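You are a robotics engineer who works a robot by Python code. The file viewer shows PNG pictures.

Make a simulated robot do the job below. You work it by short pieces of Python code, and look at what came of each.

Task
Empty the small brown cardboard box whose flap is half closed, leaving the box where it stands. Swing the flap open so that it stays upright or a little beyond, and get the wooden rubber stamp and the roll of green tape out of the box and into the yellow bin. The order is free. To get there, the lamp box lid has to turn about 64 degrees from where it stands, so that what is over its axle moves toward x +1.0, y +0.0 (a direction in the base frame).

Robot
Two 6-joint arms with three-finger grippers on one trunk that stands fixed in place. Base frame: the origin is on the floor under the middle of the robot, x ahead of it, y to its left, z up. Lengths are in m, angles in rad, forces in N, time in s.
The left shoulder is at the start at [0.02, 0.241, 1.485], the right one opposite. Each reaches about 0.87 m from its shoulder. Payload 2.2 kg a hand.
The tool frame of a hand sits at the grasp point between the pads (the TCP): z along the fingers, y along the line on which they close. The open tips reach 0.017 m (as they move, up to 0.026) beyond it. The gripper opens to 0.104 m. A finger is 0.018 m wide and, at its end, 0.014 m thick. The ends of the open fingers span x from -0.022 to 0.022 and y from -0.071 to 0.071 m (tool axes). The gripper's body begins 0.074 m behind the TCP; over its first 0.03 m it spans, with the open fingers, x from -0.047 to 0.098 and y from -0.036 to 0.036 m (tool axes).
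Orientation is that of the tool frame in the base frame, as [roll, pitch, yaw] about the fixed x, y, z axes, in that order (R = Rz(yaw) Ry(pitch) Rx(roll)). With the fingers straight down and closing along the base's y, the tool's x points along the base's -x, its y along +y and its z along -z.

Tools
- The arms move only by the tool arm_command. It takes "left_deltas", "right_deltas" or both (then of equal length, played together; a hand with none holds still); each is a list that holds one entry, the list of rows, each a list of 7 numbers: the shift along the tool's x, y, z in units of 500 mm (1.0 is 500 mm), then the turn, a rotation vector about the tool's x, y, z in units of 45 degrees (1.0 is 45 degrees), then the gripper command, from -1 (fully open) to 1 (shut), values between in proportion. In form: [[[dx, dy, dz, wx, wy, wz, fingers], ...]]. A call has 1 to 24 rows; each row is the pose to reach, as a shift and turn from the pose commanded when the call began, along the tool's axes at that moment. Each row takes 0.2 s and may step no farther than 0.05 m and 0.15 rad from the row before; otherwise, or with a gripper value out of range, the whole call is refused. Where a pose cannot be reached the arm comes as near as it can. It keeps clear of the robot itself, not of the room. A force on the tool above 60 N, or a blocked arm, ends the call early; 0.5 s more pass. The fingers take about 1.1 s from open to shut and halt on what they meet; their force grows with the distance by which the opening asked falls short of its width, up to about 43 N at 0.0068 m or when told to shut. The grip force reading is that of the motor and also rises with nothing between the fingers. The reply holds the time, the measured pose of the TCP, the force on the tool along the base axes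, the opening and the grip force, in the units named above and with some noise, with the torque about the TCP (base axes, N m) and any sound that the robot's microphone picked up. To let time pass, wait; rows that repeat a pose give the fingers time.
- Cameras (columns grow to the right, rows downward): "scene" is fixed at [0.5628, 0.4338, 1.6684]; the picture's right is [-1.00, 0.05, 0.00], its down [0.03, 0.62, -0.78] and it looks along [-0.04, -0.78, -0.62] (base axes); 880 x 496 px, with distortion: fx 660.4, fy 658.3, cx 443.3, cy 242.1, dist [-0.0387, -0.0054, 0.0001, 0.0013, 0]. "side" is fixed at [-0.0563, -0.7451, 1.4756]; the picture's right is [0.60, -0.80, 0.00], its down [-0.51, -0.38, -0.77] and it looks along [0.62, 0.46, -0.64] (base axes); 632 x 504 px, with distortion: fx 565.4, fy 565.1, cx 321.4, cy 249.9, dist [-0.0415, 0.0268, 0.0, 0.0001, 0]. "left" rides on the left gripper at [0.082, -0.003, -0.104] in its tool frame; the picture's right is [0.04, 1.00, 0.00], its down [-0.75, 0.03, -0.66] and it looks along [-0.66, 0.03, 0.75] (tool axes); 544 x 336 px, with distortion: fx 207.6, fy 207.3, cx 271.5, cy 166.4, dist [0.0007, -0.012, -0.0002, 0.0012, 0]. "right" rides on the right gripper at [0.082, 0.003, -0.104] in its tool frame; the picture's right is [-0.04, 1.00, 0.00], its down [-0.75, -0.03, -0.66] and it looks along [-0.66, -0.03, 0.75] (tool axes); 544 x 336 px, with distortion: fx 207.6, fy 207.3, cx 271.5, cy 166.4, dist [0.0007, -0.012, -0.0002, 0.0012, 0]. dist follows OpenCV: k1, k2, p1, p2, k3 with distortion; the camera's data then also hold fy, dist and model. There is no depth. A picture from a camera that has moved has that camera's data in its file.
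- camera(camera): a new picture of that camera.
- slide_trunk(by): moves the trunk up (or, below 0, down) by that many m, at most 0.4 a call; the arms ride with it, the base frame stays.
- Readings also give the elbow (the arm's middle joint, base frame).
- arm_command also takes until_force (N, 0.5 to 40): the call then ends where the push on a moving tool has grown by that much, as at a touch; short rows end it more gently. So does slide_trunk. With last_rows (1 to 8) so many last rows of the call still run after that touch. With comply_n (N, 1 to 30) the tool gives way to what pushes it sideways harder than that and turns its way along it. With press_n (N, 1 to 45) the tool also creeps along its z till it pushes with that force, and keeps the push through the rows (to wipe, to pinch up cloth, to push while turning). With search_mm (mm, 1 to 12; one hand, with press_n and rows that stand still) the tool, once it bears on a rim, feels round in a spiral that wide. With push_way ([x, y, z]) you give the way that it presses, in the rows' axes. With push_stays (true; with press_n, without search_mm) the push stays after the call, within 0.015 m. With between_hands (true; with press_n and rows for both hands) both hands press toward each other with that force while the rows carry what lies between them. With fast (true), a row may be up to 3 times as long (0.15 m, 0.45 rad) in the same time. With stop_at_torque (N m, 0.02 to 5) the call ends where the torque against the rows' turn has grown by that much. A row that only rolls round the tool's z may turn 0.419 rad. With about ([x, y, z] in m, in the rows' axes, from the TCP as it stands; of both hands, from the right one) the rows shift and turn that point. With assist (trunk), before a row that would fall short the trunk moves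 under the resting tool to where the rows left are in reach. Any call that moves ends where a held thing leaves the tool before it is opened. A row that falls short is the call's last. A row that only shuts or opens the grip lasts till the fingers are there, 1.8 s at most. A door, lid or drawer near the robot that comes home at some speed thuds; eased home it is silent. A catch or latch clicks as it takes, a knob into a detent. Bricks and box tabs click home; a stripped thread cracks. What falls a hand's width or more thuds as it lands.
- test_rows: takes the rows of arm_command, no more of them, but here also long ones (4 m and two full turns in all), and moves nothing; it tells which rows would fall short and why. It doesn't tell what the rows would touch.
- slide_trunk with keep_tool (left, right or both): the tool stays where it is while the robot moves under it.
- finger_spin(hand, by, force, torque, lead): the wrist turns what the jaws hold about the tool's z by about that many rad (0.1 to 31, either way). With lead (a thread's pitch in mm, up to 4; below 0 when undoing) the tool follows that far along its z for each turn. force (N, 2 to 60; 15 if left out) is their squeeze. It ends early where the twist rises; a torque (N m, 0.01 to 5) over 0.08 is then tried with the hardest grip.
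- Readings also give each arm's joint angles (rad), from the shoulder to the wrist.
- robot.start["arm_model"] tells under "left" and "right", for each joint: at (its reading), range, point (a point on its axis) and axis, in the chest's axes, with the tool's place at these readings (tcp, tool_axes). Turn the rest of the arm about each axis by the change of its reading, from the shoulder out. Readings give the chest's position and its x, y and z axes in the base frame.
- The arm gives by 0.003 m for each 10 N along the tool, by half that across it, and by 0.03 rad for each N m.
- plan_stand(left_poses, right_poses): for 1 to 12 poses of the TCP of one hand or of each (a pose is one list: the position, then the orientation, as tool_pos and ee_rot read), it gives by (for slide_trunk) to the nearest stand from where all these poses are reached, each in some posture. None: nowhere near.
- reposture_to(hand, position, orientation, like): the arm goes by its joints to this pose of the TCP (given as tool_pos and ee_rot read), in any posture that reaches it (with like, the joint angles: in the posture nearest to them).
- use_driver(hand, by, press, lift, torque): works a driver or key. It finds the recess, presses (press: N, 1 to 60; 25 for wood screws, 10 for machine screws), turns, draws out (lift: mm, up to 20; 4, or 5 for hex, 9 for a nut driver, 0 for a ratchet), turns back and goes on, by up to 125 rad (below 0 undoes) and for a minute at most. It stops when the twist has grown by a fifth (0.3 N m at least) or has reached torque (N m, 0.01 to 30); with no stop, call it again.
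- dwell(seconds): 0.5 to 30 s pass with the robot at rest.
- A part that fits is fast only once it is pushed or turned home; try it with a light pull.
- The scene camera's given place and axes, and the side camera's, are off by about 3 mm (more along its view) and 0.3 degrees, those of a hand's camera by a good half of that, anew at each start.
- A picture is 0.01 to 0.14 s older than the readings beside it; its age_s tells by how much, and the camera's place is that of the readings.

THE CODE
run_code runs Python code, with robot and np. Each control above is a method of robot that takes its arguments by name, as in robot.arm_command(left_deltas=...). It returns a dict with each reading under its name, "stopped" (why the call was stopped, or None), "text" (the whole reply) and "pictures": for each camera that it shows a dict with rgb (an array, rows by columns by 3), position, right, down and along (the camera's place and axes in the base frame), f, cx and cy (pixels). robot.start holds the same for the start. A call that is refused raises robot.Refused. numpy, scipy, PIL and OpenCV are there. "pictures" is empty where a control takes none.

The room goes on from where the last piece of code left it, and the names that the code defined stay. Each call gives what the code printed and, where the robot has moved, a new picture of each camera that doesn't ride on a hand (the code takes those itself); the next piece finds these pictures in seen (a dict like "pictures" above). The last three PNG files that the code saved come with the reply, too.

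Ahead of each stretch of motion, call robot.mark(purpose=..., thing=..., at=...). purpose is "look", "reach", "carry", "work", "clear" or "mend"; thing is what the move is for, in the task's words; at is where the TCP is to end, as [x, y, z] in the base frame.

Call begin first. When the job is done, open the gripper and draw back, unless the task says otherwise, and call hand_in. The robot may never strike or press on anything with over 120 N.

Request:
begin()

```text
The code runs in /workdir/runs/start0.
time: 0.0
left_tool_pos: [0.5, 0.2413, 1.0048]
left_ee_rot: [-3.142, 0.0, -3.141]
left_contact_force: [0.0, 0.0, -0.1]
left_torque: [-0.01, 0.01, 0.0]
left_gripper_width: 0.104
left_grasp_force: 0.0
left_joint angles: [0.408, 0.0, 0.0, 1.372, 0.0, -1.778, 0.0]
left_elbow: [0.1821, 0.2419, 1.1795]
right_tool_pos: [0.3533, -0.5203, 1.1919]
right_ee_rot: [-3.141, 0.0, -3.14]
right_contact_force: [0.4, 0.4, -0.4]
right_torque: [0.0, 0.02, -0.01]
right_gripper_width: 0.1039
right_grasp_force: 0.1
right_joint angles: [-0.244, 1.58, 0.0, 1.869, 1.504, -1.333, 0.309]
right_elbow: [0.0483, -0.5829, 1.4777]
trunk travel left (down, up): [-0.677, 0.065]
chest position: [0.0006, -0.0009, 1.486]
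chest axes: [[1.0, 0.0, -0.0013], [0.0, 1.0, 0.0002], [0.0013, -0.0002, 1.0]]
at 0 s; pictures: scene, side
```

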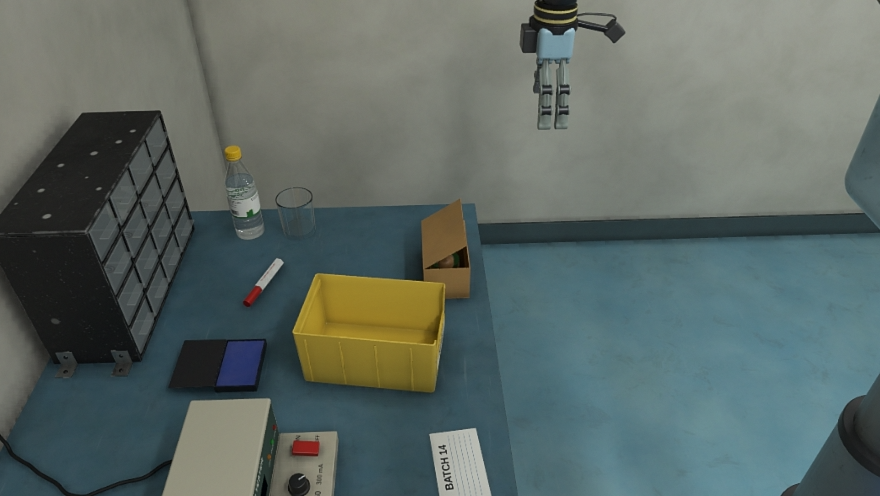

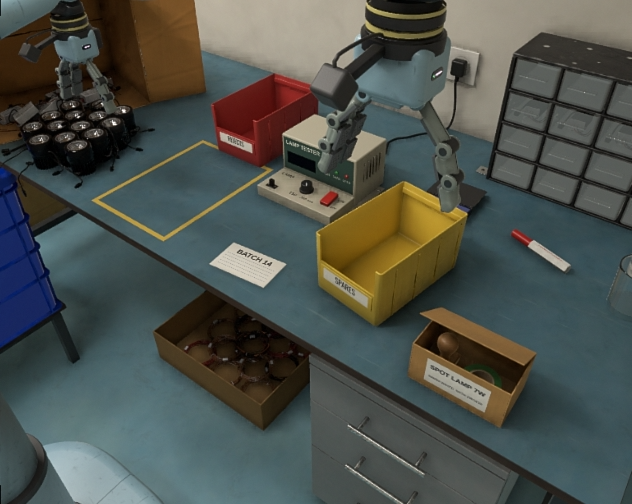

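```python
from PIL import Image
import cv2
print(robot.start.keys())
print(robot.start['arm_model'])
P={}
for c in ['scene','side','right']:
    r=robot.camera(camera=c)
    P[c]=r['pictures'][c]
    print(c,{k:v for k,v in P[c].items() if k!='rgb'})
def crop(p,box,s,name):
    im=Image.fromarray(p['rgb']).crop(box)
    im=im.resize((im.width*s,im.height*s),Image.BICUBIC); im.save(name)
crop(P['scene'],(390,180,500,310),8,'a.png')
crop(P['side'],(395,295,555,435),7,'b.png')
crop(P['right'],(0,0,544,336),2,'c.png')
```

```text
dict_keys(['stopped', 'text', 'time', 'left_tool_pos', 'left_ee_rot', 'left_contact_force', 'left_torque', 'left_gripper_width', 'left_grasp_force', 'left_joint angles', 'left_elbow', 'right_tool_pos', 'right_ee_rot', 'right_contact_force', 'right_torque', 'right_gripper_width', 'right_grasp_force', 'right_joint angles', 'right_elbow', 'trunk travel left (down, up)', 'chest position', 'chest axes', 'pictures', 'arm_model'])
{'left': {'at': [0.40753, 0.00017, 0.0, 1.37131, 0.00017, -1.77762, -0.00087], 'range': [[-1.15192, 2.96706], [-0.40143, 2.56563], [0.0, 0.0], [0.03491, 2.51327], [-2.86234, 2.86234], [-2.00713, 2.00713], [-3.00197, 3.00197]], 'point': [[0.0195, 0.1704, 0.0002], [0.0195, 0.2414, 0.0002], [0.0604, 0.2414, -0.0943], [0.1836, 0.2415, -0.3028], [0.2891, 0.2415, -0.3116], [0.4998, 0.2415, -0.267], [0.4999, 0.2415, -0.322]], 'axis': [[0.0, -1.0, 0.0002], [0.918, 0.0001, 0.3966], [0.0, 0.0, 0.0], [0.0001, -1.0, -0.0001], [-0.9784, -0.0001, -0.2068], [0.0001, -1.0, 0.0001], [-0.0015, 0.0001, 1.0]], 'slides': [False, False, False, False, False, False, False], 'tcp': [0.5002, 0.2415, -0.4792], 'tool_axes': [[-1.0, 0.0008, -0.0015], [0.0008, 1.0, -0.0001], [0.0015, -0.0001, -1.0]]}, 'right': {'at': [-0.2447, 1.579, 0.0, 1.86995, 1.50465, -1.33361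, 0.3084], 'range': [[-1.15192, 2.96706], [-0.40143, 2.56563], [0.0, 0.0], [0.03491, 2.51327], [-2.86234, 2.86234], [-2.00713, 2.00713], [-3.00197, 3.00197]], 'point': [[0.0195, -0.17, 0.0003], [0.0195, -0.241, 0.0003], [0.0197, -0.3439, 0.0011], [0.0497, -0.5841, -0.0043], [0.1524, -0.5833, -0.0299], [0.3521, -0.5199, -0.0802], [0.3521, -0.5199, -0.1352]], 'axis': [[0.0, -1.0, 0.0002], [-0.9703, 0.0, 0.2419], [0.0, 0.0, 0.0], [0.2419, 0.0084, 0.9703], [0.9266, 0.2946, -0.2336], [0.3032, -0.9529, 0.0008], [0.0015, -0.0003, -1.0]], 'slides': [False, False, False, False, False, False, False], 'tcp': [0.3524, -0.5199, -0.2924], 'tool_axes': [[-1.0, 0.0004, -0.0015], [0.0004, 1.0, -0.0003], [0.0015, -0.0003, -1.0]]}}
scene {'position': array([0.5628, 0.4338, 1.6684]), 'right': array([-0.9988,  0.0482,  0.    ]), 'down': array([ 0.03  ,  0.6228, -0.7818]), 'along': array([-0.0376, -0.7809, -0.6235]), 'f': 660.4, 'cx': 443.3, 'cy': 242.1, 'fy': 658.3, 'dist': array([-0.0387, -0.0054,  0.0001,  0.0013,  0.    ]), 'model': 'radial', 'age_s': 0.081}
side {'position': array([-0.0563, -0.7451,  1.4756]), 'right': array([ 0.5989, -0.8009,  0.    ]), 'down': array([-0.5127, -0.3834, -0.7683]), 'along': array([ 0.6153,  0.4601, -0.6401]), 'f': 565.4, 'cx': 321.4, 'cy': 249.9, 'fy': 565.1, 'dist': array([-0.0415,  0.0268,  0.    ,  0.0001,  0.    ]), 'model': 'radial', 'age_s': 0.092}
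right {'position': array([ 0.2718, -0.5164,  1.2958]), 'right': array([ 0.0397,  0.9992, -0.0011]), 'down': array([ 0.7534, -0.0292,  0.6568]), 'along': array([ 0.6563, -0.0269, -0.754 ]), 'f': 207.6, 'cx': 271.5, 'cy': 166.4, 'fy': 207.3, 'dist': array([ 0.0007, -0.012 , -0.0002,  0.0012,  0.    ]), 'model': 'radial', 'age_s': 0.029}
at 0 s; pictures: a.png, b.png, c.png
```

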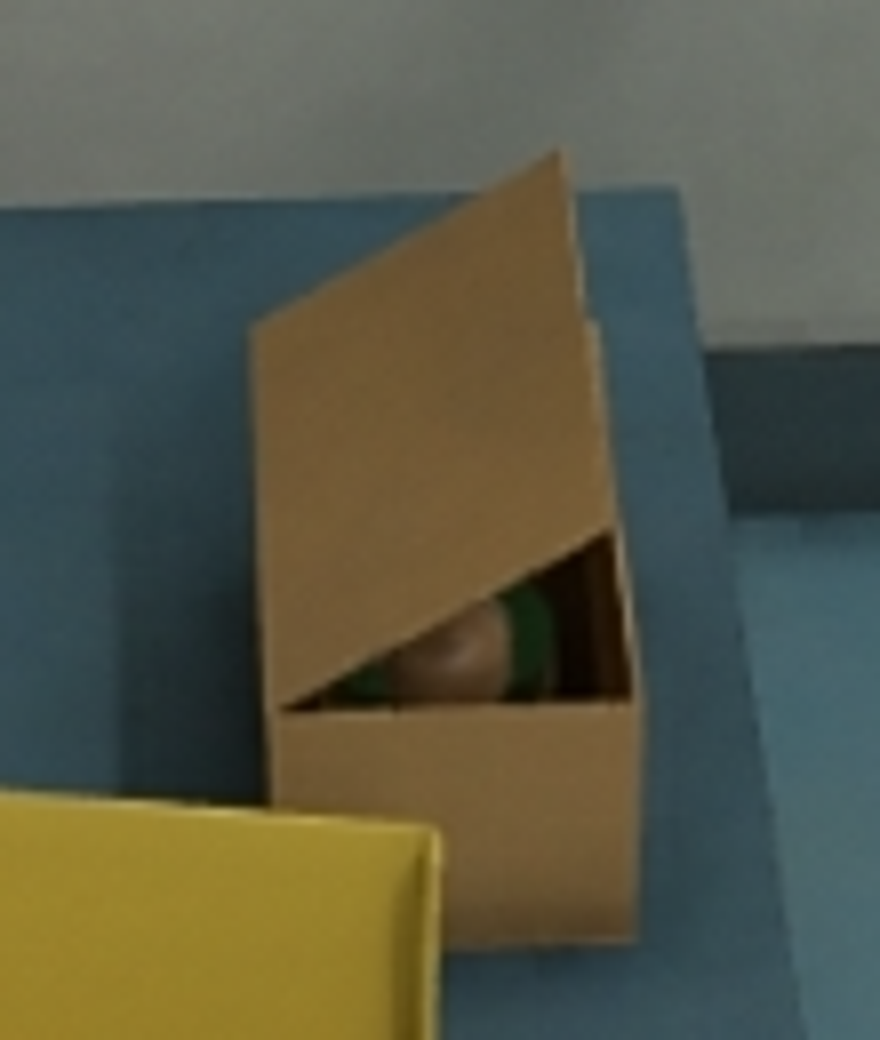

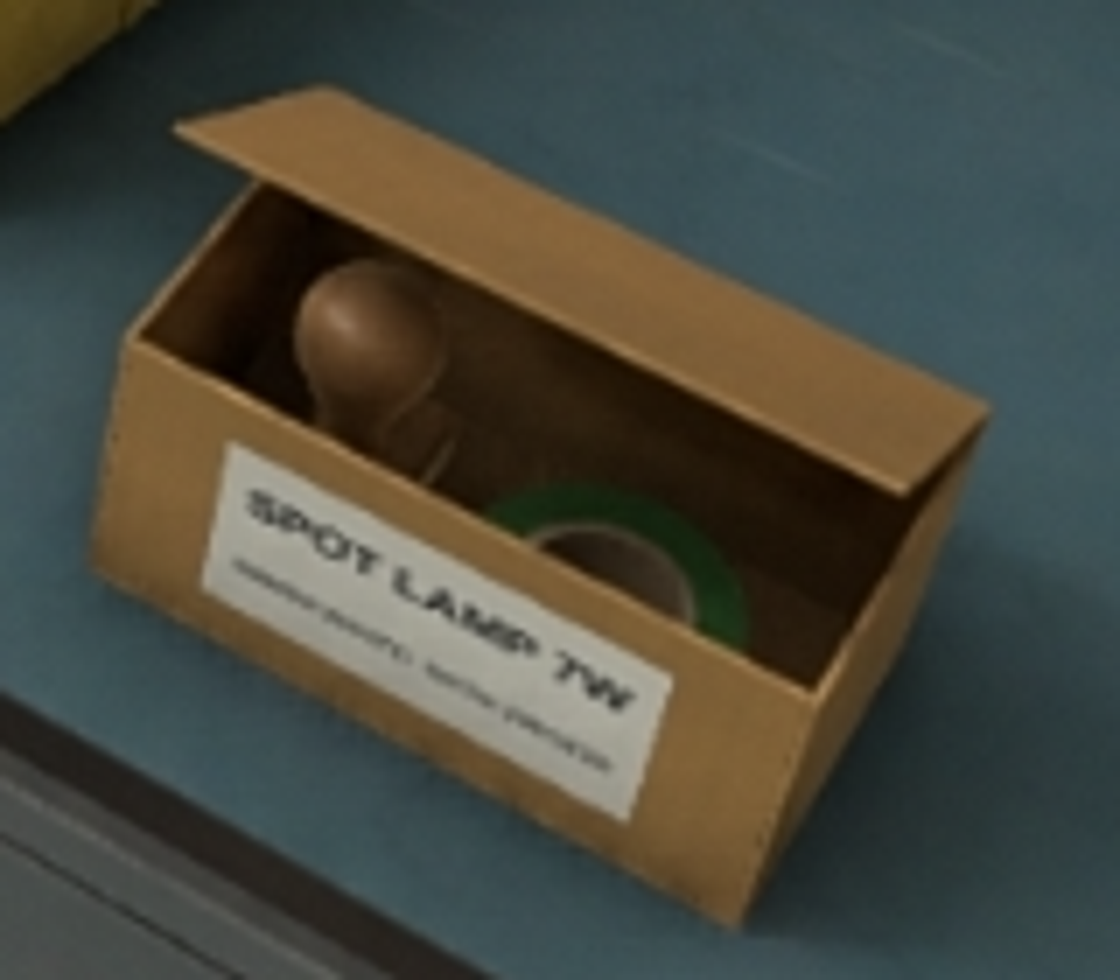

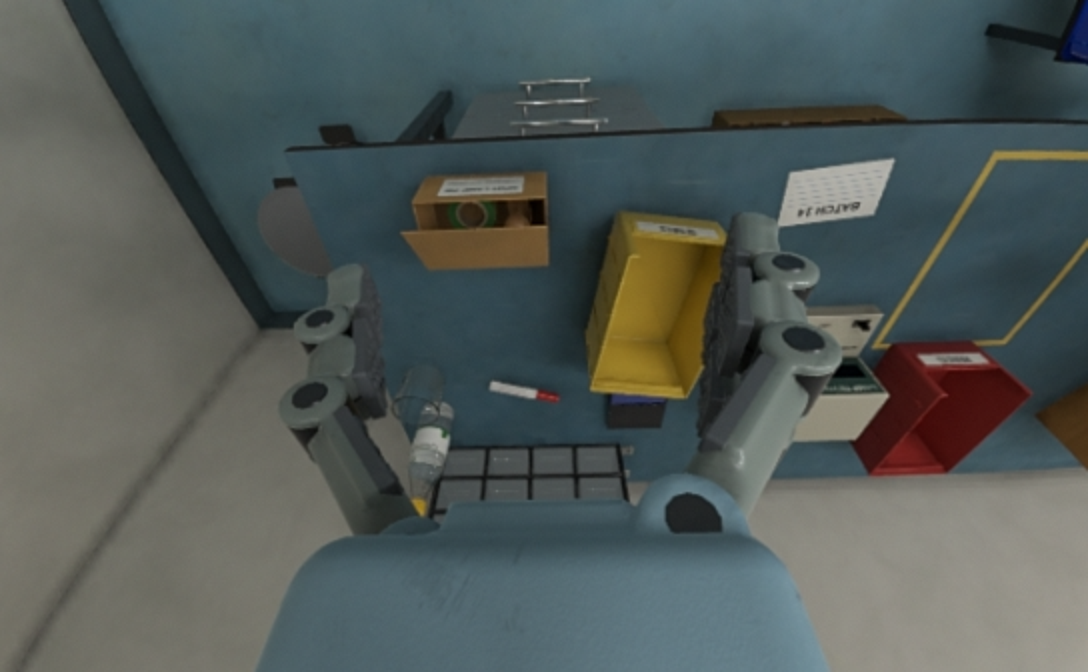

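```python
from scipy.optimize import least_squares
from scipy.spatial.transform import Rotation as Rot
def K(p): return np.array([[p['f'],0,p['cx']],[0,p['fy'],p['cy']],[0,0,1]])
def Rc(p): return np.array([p['right'],p['down'],p['along']])
def ray(p,uv):
    n=cv2.undistortPoints(np.array([[uv]],float),K(p),np.array(p['dist']))[0,0]
    d=Rc(p).T@np.array([n[0],n[1],1]); return np.array(p['position']),d/np.linalg.norm(d)
def proj(p,X):
    X=np.atleast_2d(np.array(X,float)); Xc=(X-p['position'])@Rc(p).T
    return cv2.projectPoints(Xc,np.zeros(3),np.zeros(3),K(p),np.array(p['dist']))[0][:,0]
def tri(obs):
    A=np.zeros((3,3));b=np.zeros(3)
    for p,uv in obs:
        o,d=ray(p,uv);M=np.eye(3)-np.outer(d,d);A+=M;b+=M@o
    X=np.linalg.solve(A,b)
    return X,[np.round(proj(p,X)[0]-uv,1) for p,uv in obs]
def onz(p,uv,z):
    o,d=ray(p,uv);return o+d*(z-o[2])/d[2]
sc=lambda x,y:(P['scene'],(390+(x+.5)/8-.5,180+(y+.5)/8-.5))
sd=lambda x,y:(P['side'],(395+(x+.5)/7-.5,295+(y+.5)/7-.5))
rt=lambda x,y:(P['right'],((x+.5)/2-.5,(y+.5)/2-.5))
np.set_printoptions(precision=4,suppress=True)
pts={'flap+y':[sc(615,522),sd(174,128),rt(549,226)],
'flap-y':[sc(564,147),sd(903,495),rt(401,233)],
'hinge+y':[sc(270,710),sd(330,86),rt(549,265)],
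'hinge-y':[sc(250,328),sd(990,405),rt(429,270)],
'front top+y':[sc(644,703),sd(127,340),rt(547,197)],
'front top-y':[sc(596,322),sd(816,699),rt(412,204)],
'front bot+y':[sc(637,942),sd(90,568),rt(546,172)],
'front bot-y':[sd(738,930),rt(427,177)],
'knob':[sc(452,657),sd(370,334)],
}
for k,v in pts.items():
    print(k,*tri(v), tri(v[:2])[0])
crop(P['scene'],(500,0,640,140),7,'a.png')
crop(P['side'],(300,0,490,220),5,'b.png')
crop(P['right'],(190,75,290,145),10,'c.png')
```

```text
flap+y [ 0.4728 -0.5213  0.896 ] [array([0.4, 0.7]), array([-0.8, -0.7]), array([-1.1,  0.5])] [ 0.4731 -0.523   0.8959]
flap-y [ 0.4741 -0.6772  0.8943] [array([0.3, 0.7]), array([ 0.5, -1. ]), array([-0.5, -0. ])] [ 0.4738 -0.6778  0.8944]
hinge+y [ 0.5544 -0.5226  0.8409] [array([0.3, 0.4]), array([-0.7, -0.1]), array([-0.6,  0.5])] [ 0.555  -0.5236  0.841 ]
hinge-y [ 0.5556 -0.6765  0.8401] [array([0.4, 0.5]), array([ 0.2, -0.4]), array([-0.3,  0.3])] [ 0.5558 -0.677   0.8403]
front top+y [ 0.4647 -0.5224  0.8394] [array([0.3, 0.5]), array([-0.5, -0.7]), array([-0.7,  0.2])] [ 0.4649 -0.5237  0.8391]
front top-y [ 0.4655 -0.6761  0.8397] [array([0.1, 0.3]), array([ 0.4, -0.8]), array([-0.2, -0.3])] [ 0.4651 -0.6765  0.8396]
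front bot+y [ 0.4648 -0.5224  0.7613] [array([0.1, 0.2]), array([-0.4, -0.2]), array([-0.3,  0.2])] [ 0.465  -0.523   0.7611]
front bot-y [ 0.4663 -0.6764  0.7575] [array([-0.4,  0.2]), array([-0.1,  0.2])] [ 0.4663 -0.6764  0.7575]
knob [ 0.5092 -0.5599  0.8248] [array([0.1, 0.1]), array([ 0.2, -0.2])] [ 0.5092 -0.5599  0.8248]
at 0 s; pictures: a.png, b.png, c.png
```

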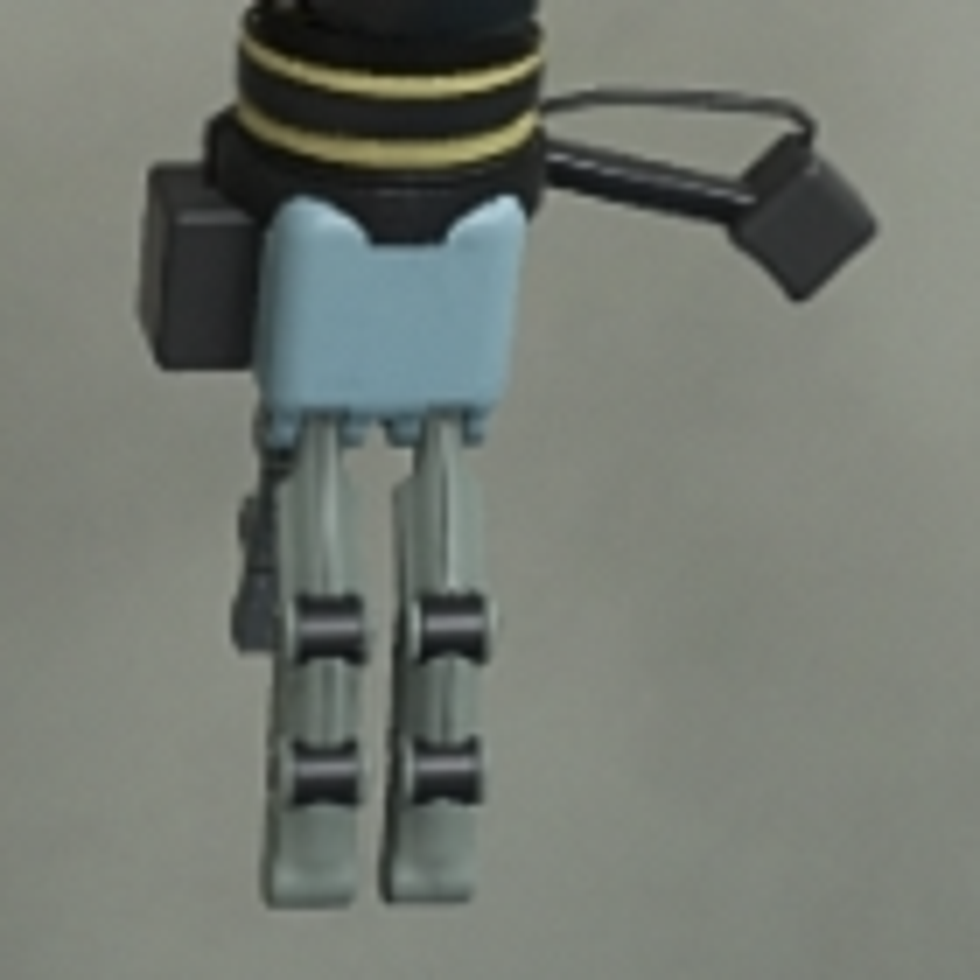

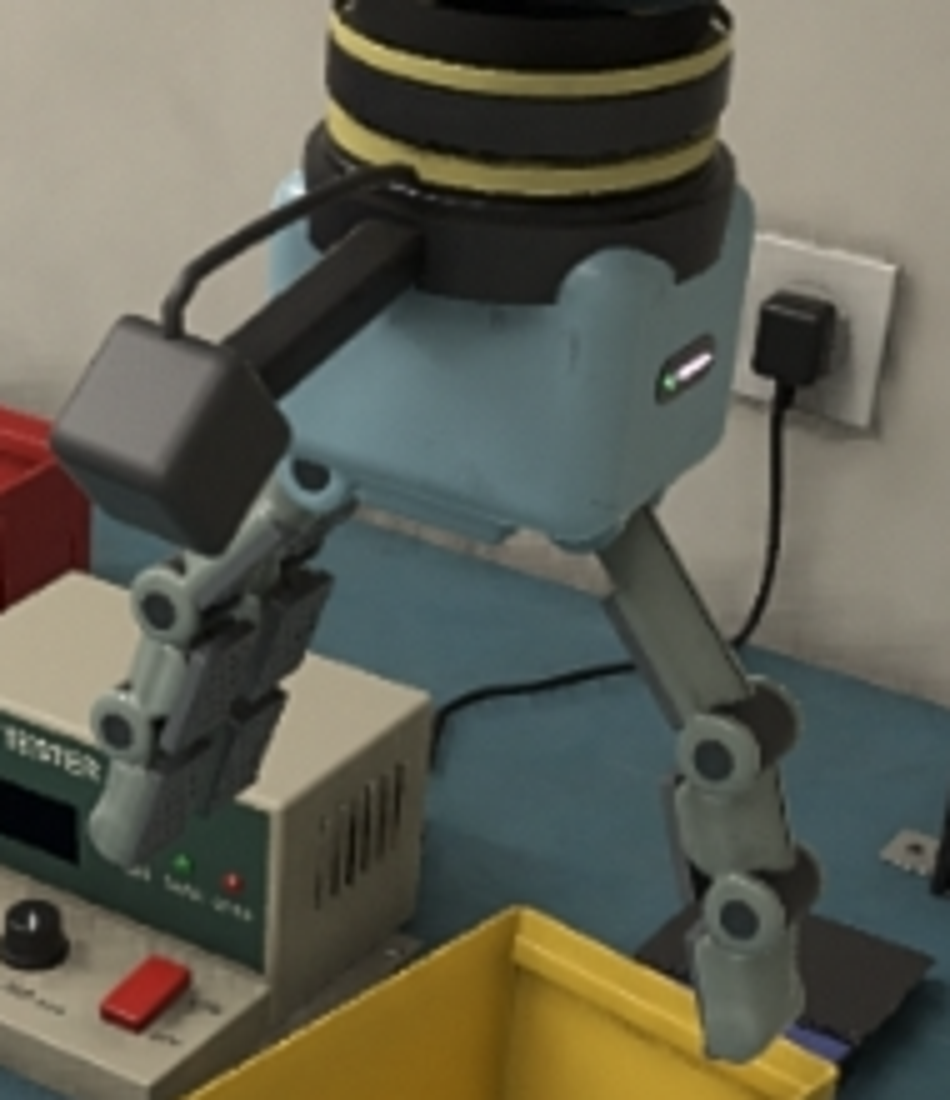

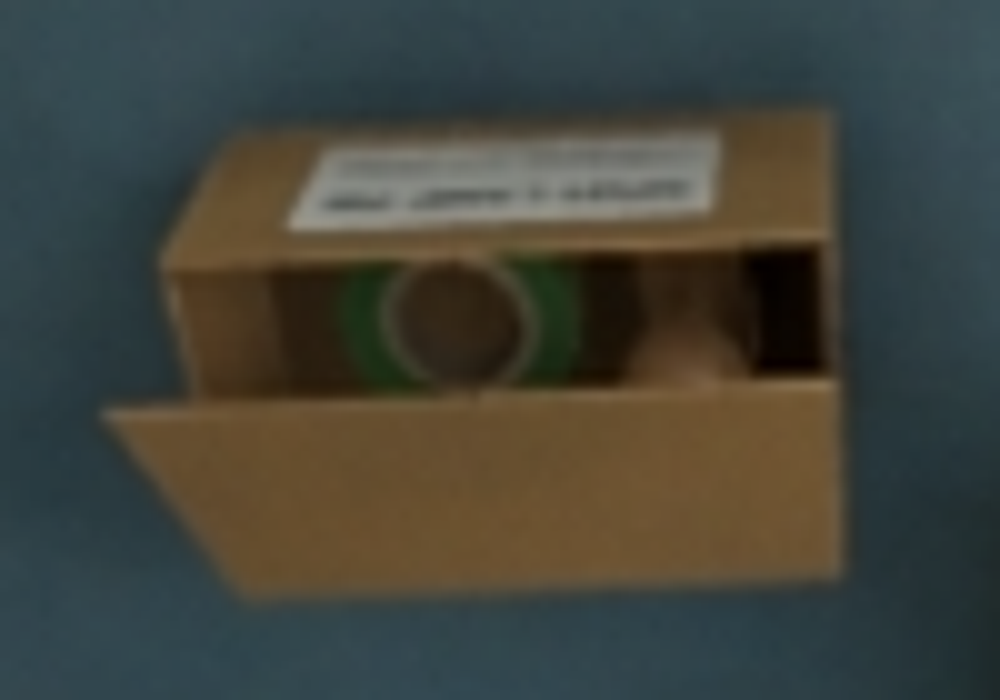

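```python
def avg(c,n=6):
    L=[robot.camera(camera=c)['pictures'][c] for _ in range(n)]
    p=dict(L[-1]); p['rgb']=np.mean([q['rgb'].astype(float) for q in L],0)
    return p
def crop(p,box,s,name,g=1.0,marks=None):
    a=(255*(np.clip(p['rgb'],0,255)/255.)**g).astype(np.uint8)
    im=Image.fromarray(a).crop(box)
    im=np.array(im.resize((im.width*s,im.height*s),Image.BICUBIC))
    if marks is not None:
        for u,v in proj(p,marks):
            cv2.circle(im,(int(round((u-box[0]+.5)*s-.5)),int(round((v-box[1]+.5)*s-.5))),2,(255,0,0),-1)
    Image.fromarray(im).save(name)
A={c:avg(c) for c in ['scene','side','right']}
crop(A['side'],(425,320,515,400),12,'a.png',0.55)
crop(A['right'],(210,90,280,125),15,'b.png',0.55)
crop(A['side'],(305,170,480,335),6,'c.png',0.8)
```

```text
at 0 s; pictures: a.png, b.png, c.png
```

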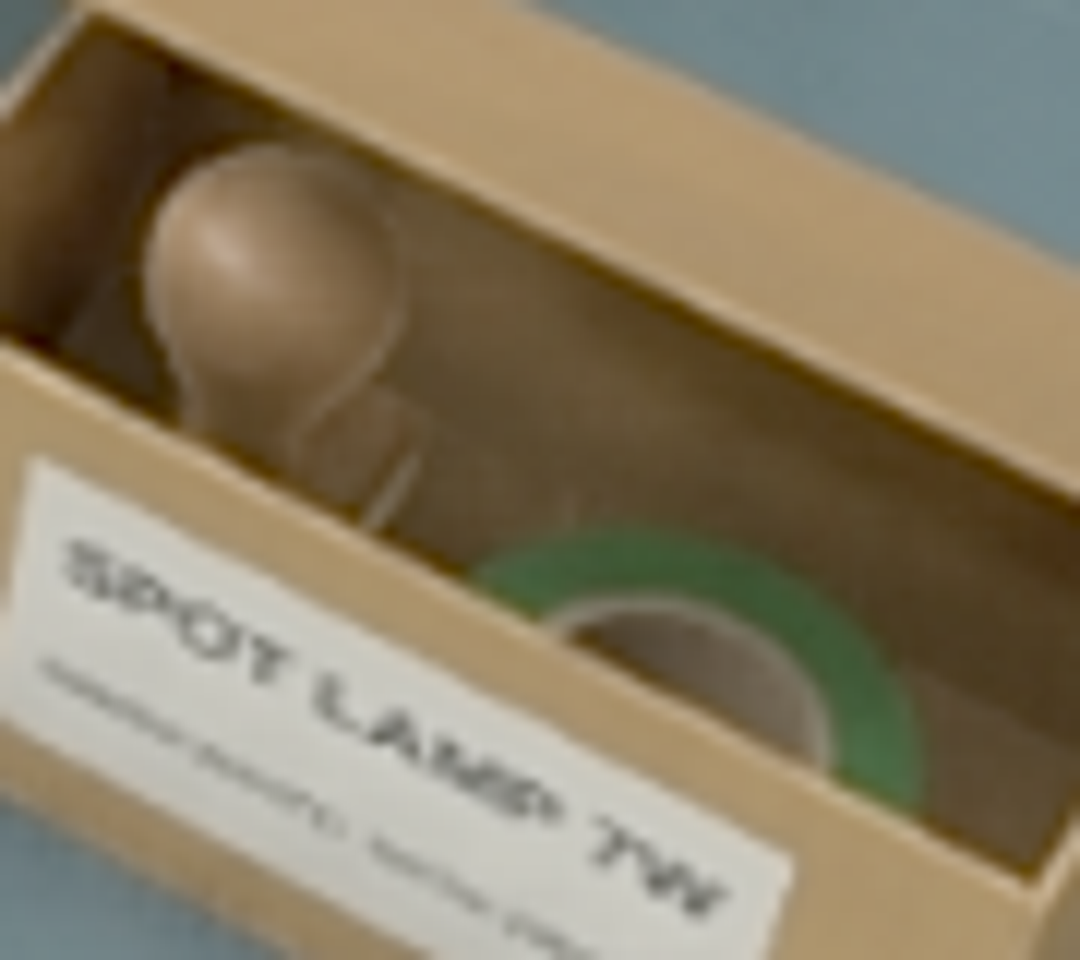

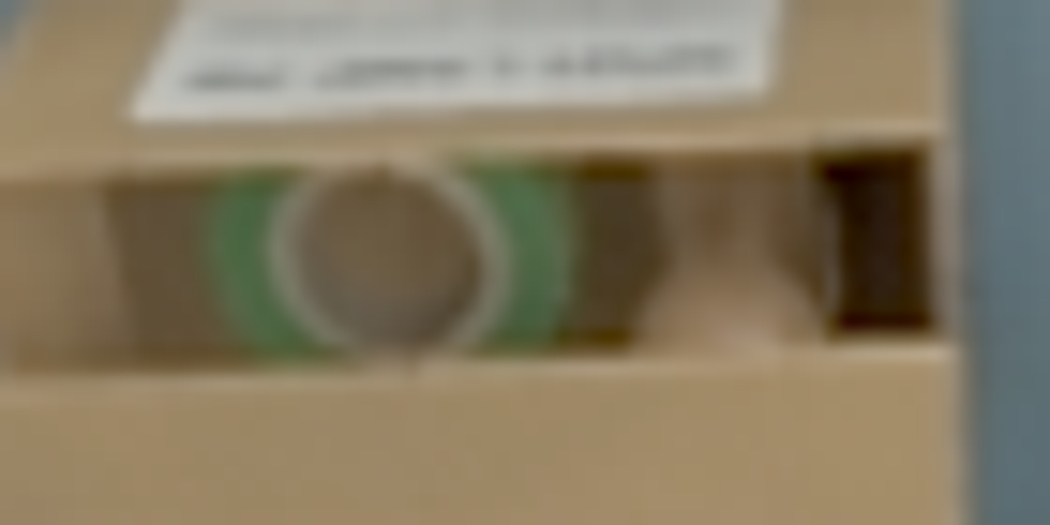

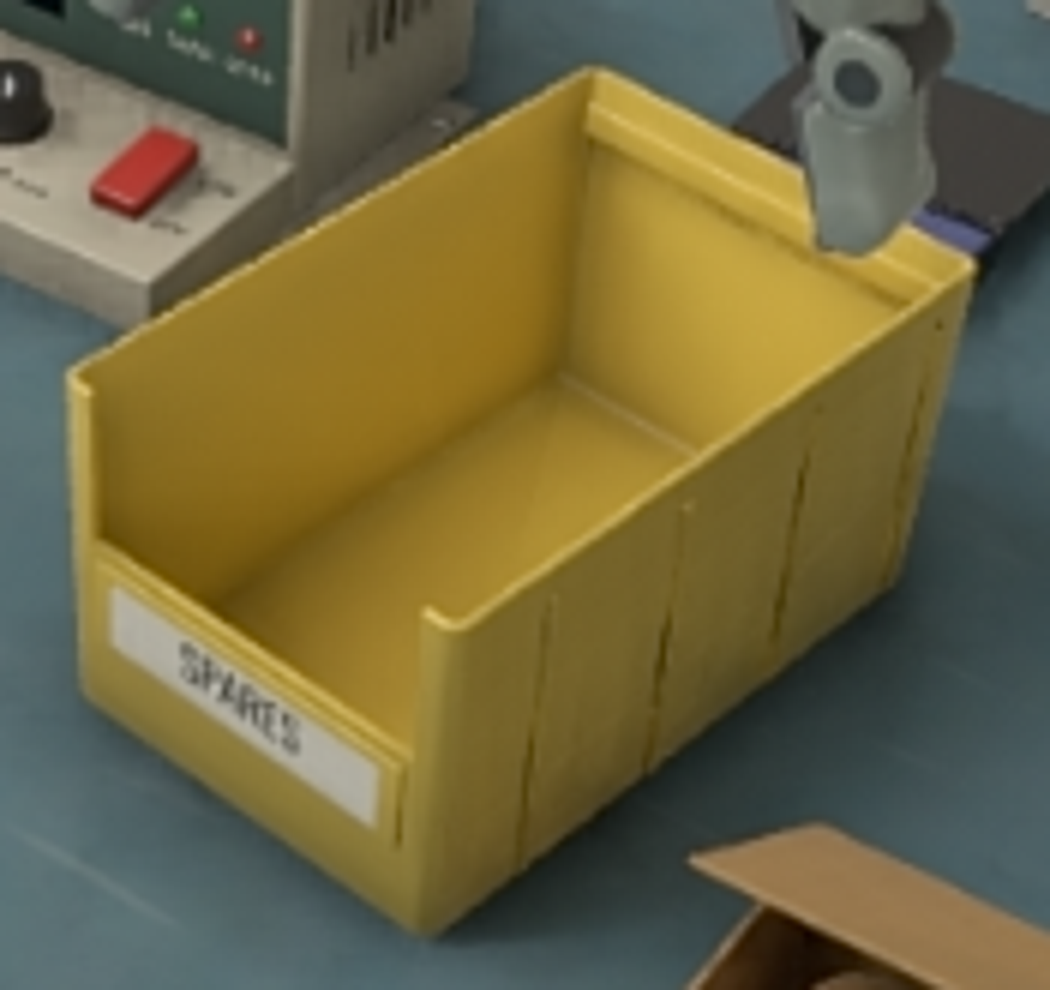

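```python
def px(box,s): return lambda x,y:(box[0]+(x+.5)/s-.5,box[1]+(y+.5)/s-.5)
a=px((425,320),12); b=px((210,90),15); c=px((305,170),6)
outer=[(A['side'],a(*q)) for q in [(475,570),(540,537),(620,525),(720,542),(820,595),(890,675),(920,770)]]+[(A['right'],b(*q)) for q in [(212,240),(235,325),(575,260),(565,335)]]+[sc(556,640)]
inner=[(A['side'],a(*q)) for q in [(555,627),(600,606),(660,602),(730,622),(790,670),(822,740)]]+[(A['right'],b(*q)) for q in [(282,240),(305,315),(497,265),(470,330),(465,192),(310,180)]]
def res(x):
    r=[]
    for L,R in ((outer,x[3]),(inner,x[4])):
        for p,uv in L:
            X=onz(p,uv,x[2]); r.append(np.hypot(X[0]-x[0],X[1]-x[1])-R)
    return np.array(r)*1000
s=least_squares(res,[.51,-.62,.78,.03,.02]);print(s.x,s.fun)
for k,v in {'front -y':[(A['side'],c(445,628)),(A['scene'],(445,283))],'front +y':[(A['side'],c(70,375)),(A['scene'],(440,345))],'back +y':[(A['side'],c(592,66)),(A['scene'],(293,332))],'back -y':[(A['side'],c(977,262)),(A['scene'],(316,273))],'front bot+y':[(A['side'],c(82,692)),(A['scene'],(434,392))]}.items():
    print(k,*tri(v))
for z in (.775,.78,.785):
    print(z,[onz(A['side'],a(*q),z) for q in [(430,425),(370,520),(375,385)]],[onz(A['right'],b(*q),z) for q in [(660,190),(820,190),(832,290)]])
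print('floor back',onz(A['side'],a(900,665),.763),onz(A['side'],a(1070,750),.763),onz(A['right'],b(115,260),.763))
print('bin floor corner',onz(A['side'],c(562,378),.763))
o,d=ray(A['side'],a(145,275));o,d2=ray(A['side'],a(407,285));print(np.linalg.norm(d-d2)*np.linalg.norm(o-[.509,-.56,.825]))
crop(A['scene'],(280,230,480,400),5,'a.png',0.8)
```

```text
[ 0.5098 -0.6212  0.7802  0.0315  0.0192] [-0.2426 -0.0808  0.2099  0.2376  0.0477 -0.385  -0.1941 -0.2275 -0.2094
  0.8629  0.8038 -0.8223 -0.3561 -0.0123  0.3463  0.6166  0.3424  0.1914
  0.0774 -0.2614 -0.6201 -1.6328  0.4888  0.8198]
front -y [ 0.5174 -0.4283  0.8865] [array([ 0.6, -0.5]), array([0.5, 0.4])]
front +y [ 0.5368 -0.2862  0.887 ] [array([-2.2,  1.3]), array([-2.2, -1.7])]
back +y [ 0.771  -0.3225  0.8859] [array([ 0.2, -0.2]), array([0.1, 0.1])]
back -y [ 0.7482 -0.4676  0.8856] [array([ 0.3, -0.3]), array([0.2, 0.2])]
front bot+y [ 0.5443 -0.2884  0.7632] [array([-0.2,  0.1]), array([-0.2, -0.1])]
0.775 [array([ 0.5405, -0.5743,  0.775 ]), array([ 0.5213, -0.5751,  0.775 ]), array([ 0.5423, -0.5654,  0.775 ])] [array([ 0.5   , -0.5732,  0.775 ]), array([ 0.5011, -0.5453,  0.775 ]), array([ 0.5199, -0.5443,  0.775 ])]
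0.78 [array([ 0.5362, -0.5755,  0.78  ]), array([ 0.5172, -0.5764,  0.78  ]), array([ 0.5381, -0.5666,  0.78  ])] [array([ 0.4978, -0.5727,  0.78  ]), array([ 0.4989, -0.545 ,  0.78  ]), array([ 0.5175, -0.544 ,  0.78  ])]
0.785 [array([ 0.532 , -0.5768,  0.785 ]), array([ 0.5131, -0.5776,  0.785 ]), array([ 0.5338, -0.5679,  0.785 ])] [array([ 0.4956, -0.5721,  0.785 ]), array([ 0.4967, -0.5447,  0.785 ]), array([ 0.5151, -0.5438,  0.785 ])]
floor back [ 0.5508 -0.6388  0.763 ] [ 0.551 -0.662  0.763] [ 0.5146 -0.6748  0.763 ]
bin floor corner [ 0.7672 -0.3256  0.763 ]
0.03222131473002621
at 0 s; pictures: a.png
```

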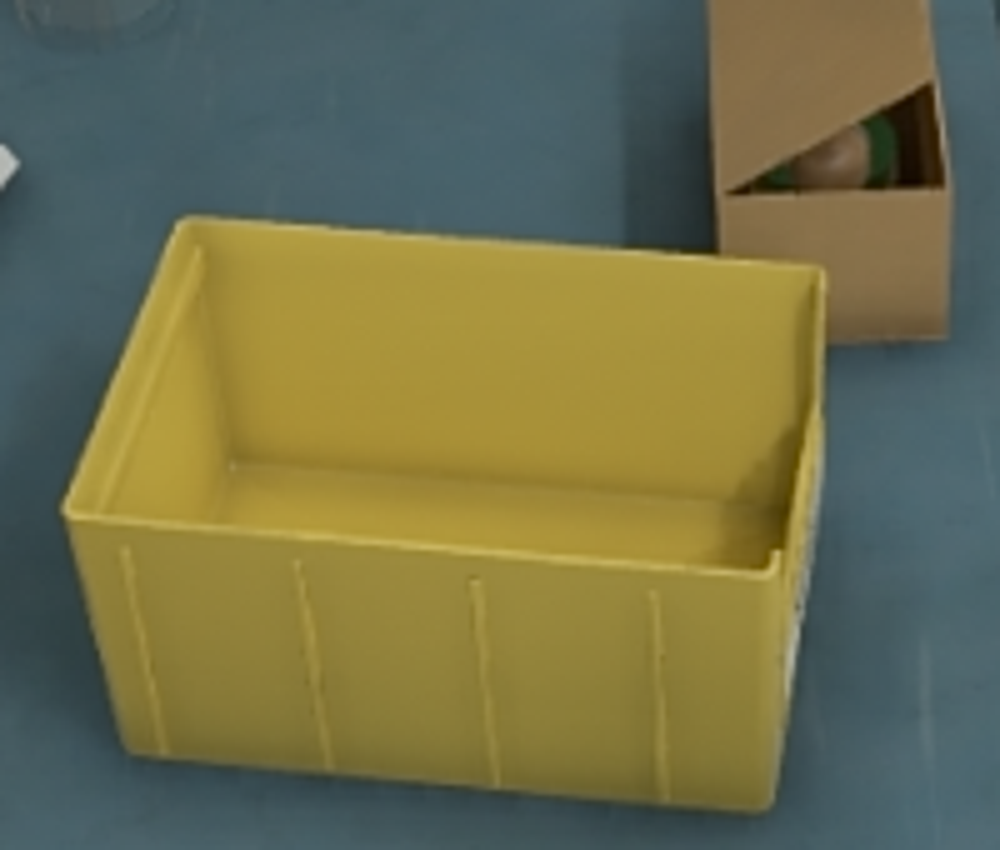

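```python
R0=np.array([[-1,0,0],[0,1,0],[0,0,-1.]])
def Rt(tilt=0,yaw=0,side=0):
    return Rot.from_euler('z',yaw,degrees=True).as_matrix()@Rot.from_euler('x',side,degrees=True).as_matrix()@Rot.from_euler('y',-tilt,degrees=True).as_matrix()@R0
def pose(p,R): return [float(v) for v in list(p)+list(Rot.from_matrix(R).as_euler('xyz'))]
print(Rt(30))
rp=[pose([.45,-.61,.885],Rt(35)),pose([.54,-.61,.93],Rt(25)),pose([.509,-.56,.83],Rt(8)),pose([.509,-.56,.97],Rt(8)),pose([.68,-.382,.97],Rt(8,-9)),pose([.68,-.382,.83],Rt(8,-9)),pose([.507,-.596,.79],Rt(8)),pose([.60,-.35,.79],Rt(8,-9))]
print(robot.plan_stand(right_poses=rp)['text'])
print(robot.plan_stand(right_poses=rp,left_poses=[pose([.5,.2413,1.005],R0)]*len(rp))['text'])
for q in rp: print(np.round(q,2),robot.plan_stand(right_poses=[q])['text'])
L=robot.camera(camera='left')['pictures']['left']
crop(L,(0,0,544,336),2,'a.png',0.8)
crop(A['side'],(0,0,220,220),4,'b.png',0.7)
```

```text
[[-0.866  0.     0.5  ]
 [ 0.     1.     0.   ]
 [-0.5    0.    -0.866]]
by: None
by: None
[ 0.45 -0.61  0.88  3.14  0.61  3.14] by: -0.2
[ 0.54 -0.61  0.93  3.14  0.44  3.14] by: -0.4
[ 0.51 -0.56  0.83  3.14  0.14  3.14] by: -0.4
[ 0.51 -0.56  0.97  3.14  0.14  3.14] by: -0.4
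[ 0.68 -0.38  0.97  3.14  0.14  2.98] by: -0.3
[ 0.68 -0.38  0.83  3.14  0.14  2.98] by: -0.4
[ 0.51 -0.6   0.79  3.14  0.14  3.14] by: -0.5
[ 0.6  -0.35  0.79  3.14  0.14  2.98] by: -0.3
at 0 s; pictures: scene, side, a.png, b.png
```

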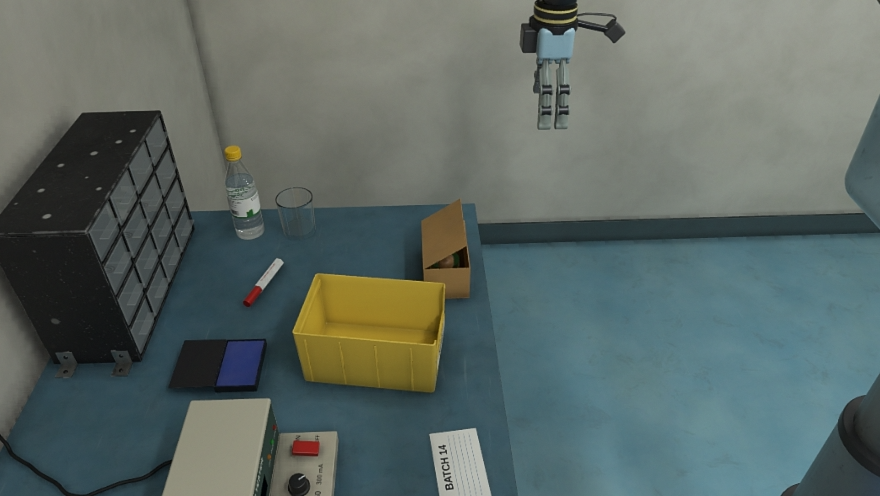

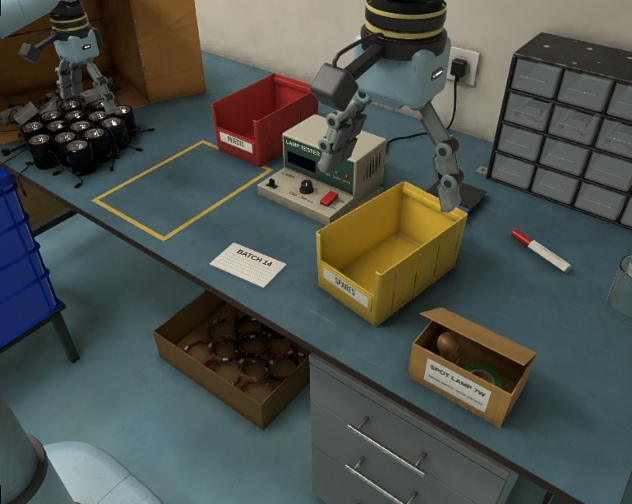

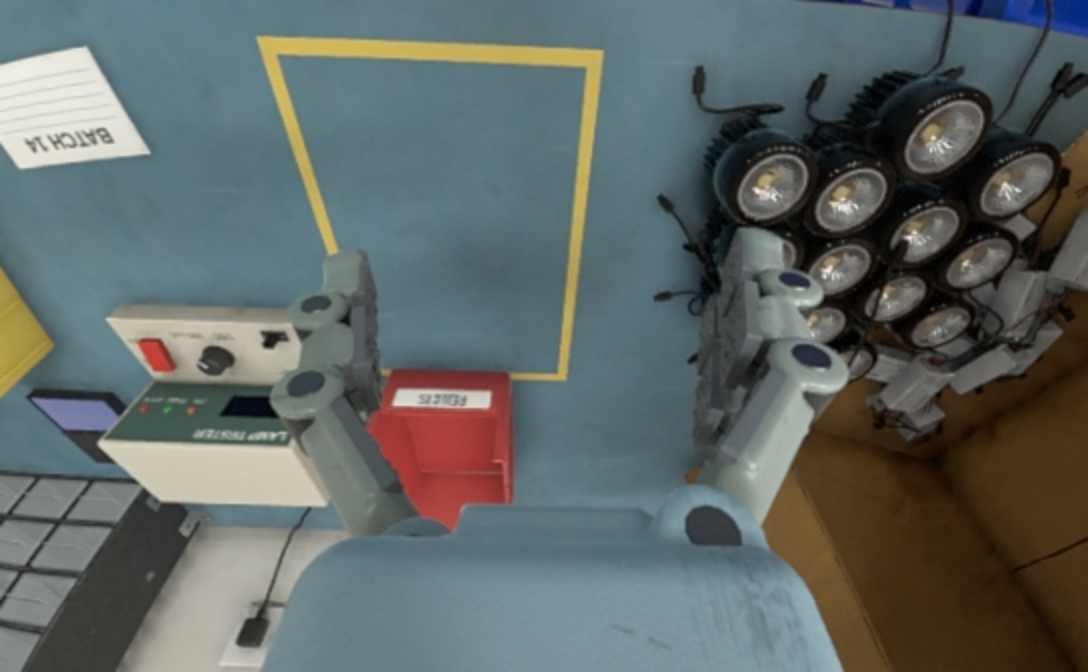

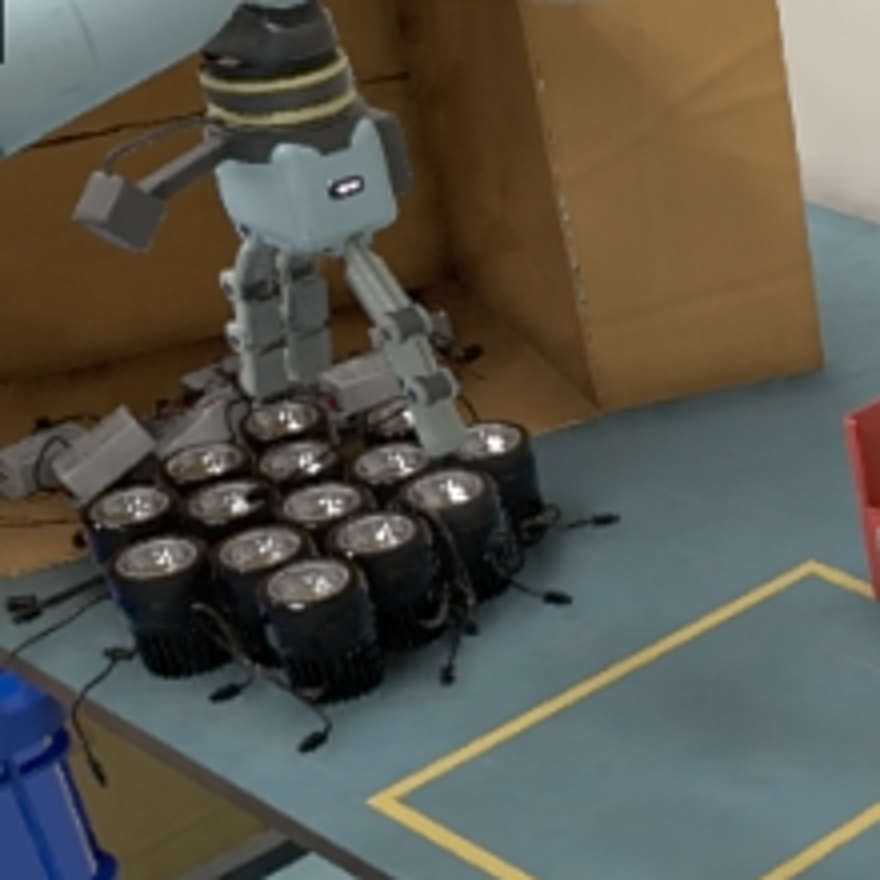

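```python
AM=robot.start['arm_model']
def fk(side,q,pts=False):
    m=AM[side];R=np.eye(3);t=np.zeros(3);out=[]
    for i in range(7):
        ax=np.array(m['axis'][i]);p=np.array(m['point'][i])
        out.append(R@p+t)
        if np.linalg.norm(ax)<.5: continue
        Ri=Rot.from_rotvec(ax/np.linalg.norm(ax)*(q[i]-m['at'][i])).as_matrix()
        t=t+R@(p-Ri@p);R=R@Ri
    res=(R@np.array(m['tcp'])+t,R@np.array(m['tool_axes']).T)
    return res+(out,) if pts else res
def ik(side,p,R,cp,cR,q0,lim=True):
    m=AM[side];idx=[0,1,3,4,5,6]
    pc=cR.T@(np.array(p)-cp);Rc_=cR.T@R
    lo=np.array(m['range'])[idx,0];hi=np.array(m['range'])[idx,1]
    if not lim: lo=lo.copy();hi=hi.copy();lo[4]=-3;hi[4]=3
    def f(x):
        q=np.zeros(7);q[idx]=x;a,b=fk(side,q)
        return np.r_[a-pc,.2*Rot.from_matrix(b@Rc_.T).as_rotvec()]
    s=least_squares(f,np.clip(np.array(q0)[idx],lo+1e-4,hi-1e-4),bounds=(lo,hi))
    q=np.zeros(7);q[idx]=s.x
    return q,np.linalg.norm(s.fun)
S=robot.start
cp0=np.array(S['chest position']);cR0=np.array(S['chest axes']).T
for dz in (0,-.1,-.2,-.25,-.3,-.4):
    print(dz)
    for q in rp:
        qq,e=ik('right',q[:3],Rot.from_euler('xyz',q[3:]).as_matrix(),cp0+[0,0,dz],cR0,[.5,.7,0,1.,.7,-1.5,0],False)
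        print('  ',np.round(q[:3],2),np.round(qq,2),round(e,4))
```

```text
0
   [ 0.45 -0.61  0.88] [ 0.23  0.65  0.    0.68  1.28 -0.62 -0.94] 0.0
   [ 0.54 -0.61  0.93] [ 0.76  0.58  0.    0.18  0.84 -0.74 -0.89] 0.0086
   [ 0.51 -0.56  0.83] [ 0.68  0.45  0.    0.18  0.51 -0.73 -0.6 ] 0.0429
   [ 0.51 -0.56  0.97] [ 0.57  0.56  0.    0.74  0.53 -1.28 -0.42] 0.0
   [ 0.68 -0.38  0.97] [ 1.01  0.19  0.    0.18  0.11 -0.94 -0.04] 0.0393
   [ 0.68 -0.38  0.83] [ 0.81  0.17  0.    0.18  0.13 -0.63 -0.04] 0.1016
   [ 0.51 -0.6   0.79] [ 0.62  0.47  0.    0.18  0.56 -0.61 -0.64] 0.0783
   [ 0.6  -0.35  0.79] [ 0.72  0.14  0.    0.18  0.13 -0.62 -0.01] 0.0675
-0.1
   [ 0.45 -0.61  0.88] [-0.01  0.85  0.    1.19  1.14 -0.73 -0.43] 0.0
   [ 0.54 -0.61  0.93] [ 0.5   0.7   0.    0.87  0.8  -1.11 -0.49] 0.0
   [ 0.51 -0.56  0.83] [ 0.68  0.52  0.    0.44  0.5  -1.1  -0.53] 0.0
   [ 0.51 -0.56  0.97] [ 0.52  0.66  0.    1.09  0.61 -1.56 -0.29] 0.0
   [ 0.68 -0.38  0.97] [ 1.16  0.2   0.    0.18  0.09 -1.18 -0.05] 0.0105
   [ 0.68 -0.38  0.83] [ 0.95  0.18  0.    0.18  0.12 -0.84 -0.04] 0.0544
   [ 0.51 -0.6   0.79] [ 0.75  0.53  0.    0.18  0.53 -0.86 -0.66] 0.0258
   [ 0.6  -0.35  0.79] [ 0.86  0.15  0.    0.18  0.12 -0.87 -0.02] 0.0141
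-0.2
   [ 0.45 -0.61  0.88] [-0.17  1.13  0.    1.47  1.23 -0.75 -0.14] 0.0
   [ 0.54 -0.61  0.93] [ 0.48  0.82  0.    1.13  0.85 -1.32 -0.32] 0.0
   [ 0.51 -0.56  0.83] [ 0.52  0.62  0.    0.98  0.58 -1.46 -0.33] 0.0
   [ 0.51 -0.56  0.97] [ 0.59  0.75  0.    1.26  0.68 -1.79 -0.21] 0.0
   [ 0.68 -0.38  0.97] [ 1.15  0.22  0.    0.51  0.09 -1.53 -0.03] 0.0
   [ 0.68 -0.38  0.83] [ 1.1   0.2   0.    0.18  0.1  -1.08 -0.05] 0.0205
   [ 0.51 -0.6   0.79] [ 0.64  0.61  0.    0.64  0.56 -1.28 -0.5 ] 0.0
   [ 0.6  -0.35  0.79] [ 0.69  0.18  0.    0.82  0.13 -1.38  0.04] 0.0
-0.25
   [ 0.45 -0.61  0.88] [-0.3   1.36  0.    1.56  1.37 -0.66 -0.01] 0.0
   [ 0.54 -0.61  0.93] [ 0.52  0.87  0.    1.21  0.87 -1.42 -0.28] 0.0
   [ 0.51 -0.56  0.83] [ 0.52  0.67  0.    1.12  0.62 -1.58 -0.28] 0.0
   [ 0.51 -0.56  0.97] [ 0.66  0.77  0.    1.3   0.69 -1.89 -0.19] 0.0
   [ 0.68 -0.38  0.97] [ 1.18  0.22  0.    0.61  0.09 -1.66 -0.03] 0.0
   [ 0.68 -0.38  0.83] [ 1.18  0.2   0.    0.18  0.09 -1.2  -0.05] 0.0083
   [ 0.51 -0.6   0.79] [ 0.58  0.67  0.    0.87  0.6  -1.44 -0.42] 0.0
   [ 0.6  -0.35  0.79] [ 0.68  0.19  0.    1.    0.14 -1.55  0.05] 0.0
-0.3
   [ 0.45 -0.61  0.88] [-0.37  1.57  0.    1.58  1.56 -0.62  0.01] 0.0122
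   [ 0.54 -0.61  0.93] [ 0.59  0.9   0.    1.26  0.89 -1.53 -0.24] 0.0
   [ 0.51 -0.56  0.83] [ 0.55  0.72  0.    1.21  0.66 -1.7  -0.24] 0.0
   [ 0.51 -0.56  0.97] [ 0.76  0.78  0.    1.32  0.69 -2.   -0.19] 0.0
   [ 0.68 -0.38  0.97] [ 1.24  0.22  0.    0.65  0.08 -1.76 -0.03] 0.0
   [ 0.68 -0.38  0.83] [ 1.19  0.21  0.    0.31  0.08 -1.37 -0.04] 0.0
   [ 0.51 -0.6   0.79] [ 0.58  0.72  0.    1.01  0.64 -1.56 -0.36] 0.0
   [ 0.6  -0.35  0.79] [ 0.7   0.21  0.    1.13  0.15 -1.69  0.06] 0.0
-0.4
   [ 0.45 -0.61  0.88] [-0.05  1.57  0.    1.57  1.58 -1.01 -0.  ] 0.029
   [ 0.54 -0.61  0.93] [ 0.81  0.91  0.    1.27  0.85 -1.75 -0.24] 0.0
   [ 0.51 -0.56  0.83] [ 0.68  0.78  0.    1.31  0.69 -1.92 -0.19] 0.0
   [ 0.51 -0.56  0.97] [ 1.01  0.75  0.    1.28  0.58 -2.21 -0.25] 0.0
   [ 0.68 -0.38  0.97] [ 1.45  0.22  0.    0.55  0.04 -1.86 -0.04] 0.0
   [ 0.68 -0.38  0.83] [ 1.19  0.22  0.    0.62  0.09 -1.68 -0.03] 0.0
   [ 0.51 -0.6   0.79] [ 0.66  0.79  0.    1.16  0.69 -1.79 -0.29] 0.0
   [ 0.6  -0.35  0.79] [ 0.8   0.22  0.    1.27  0.17 -1.93  0.08] 0.0
at 0 s; pictures: none, as the robot has not moved
```

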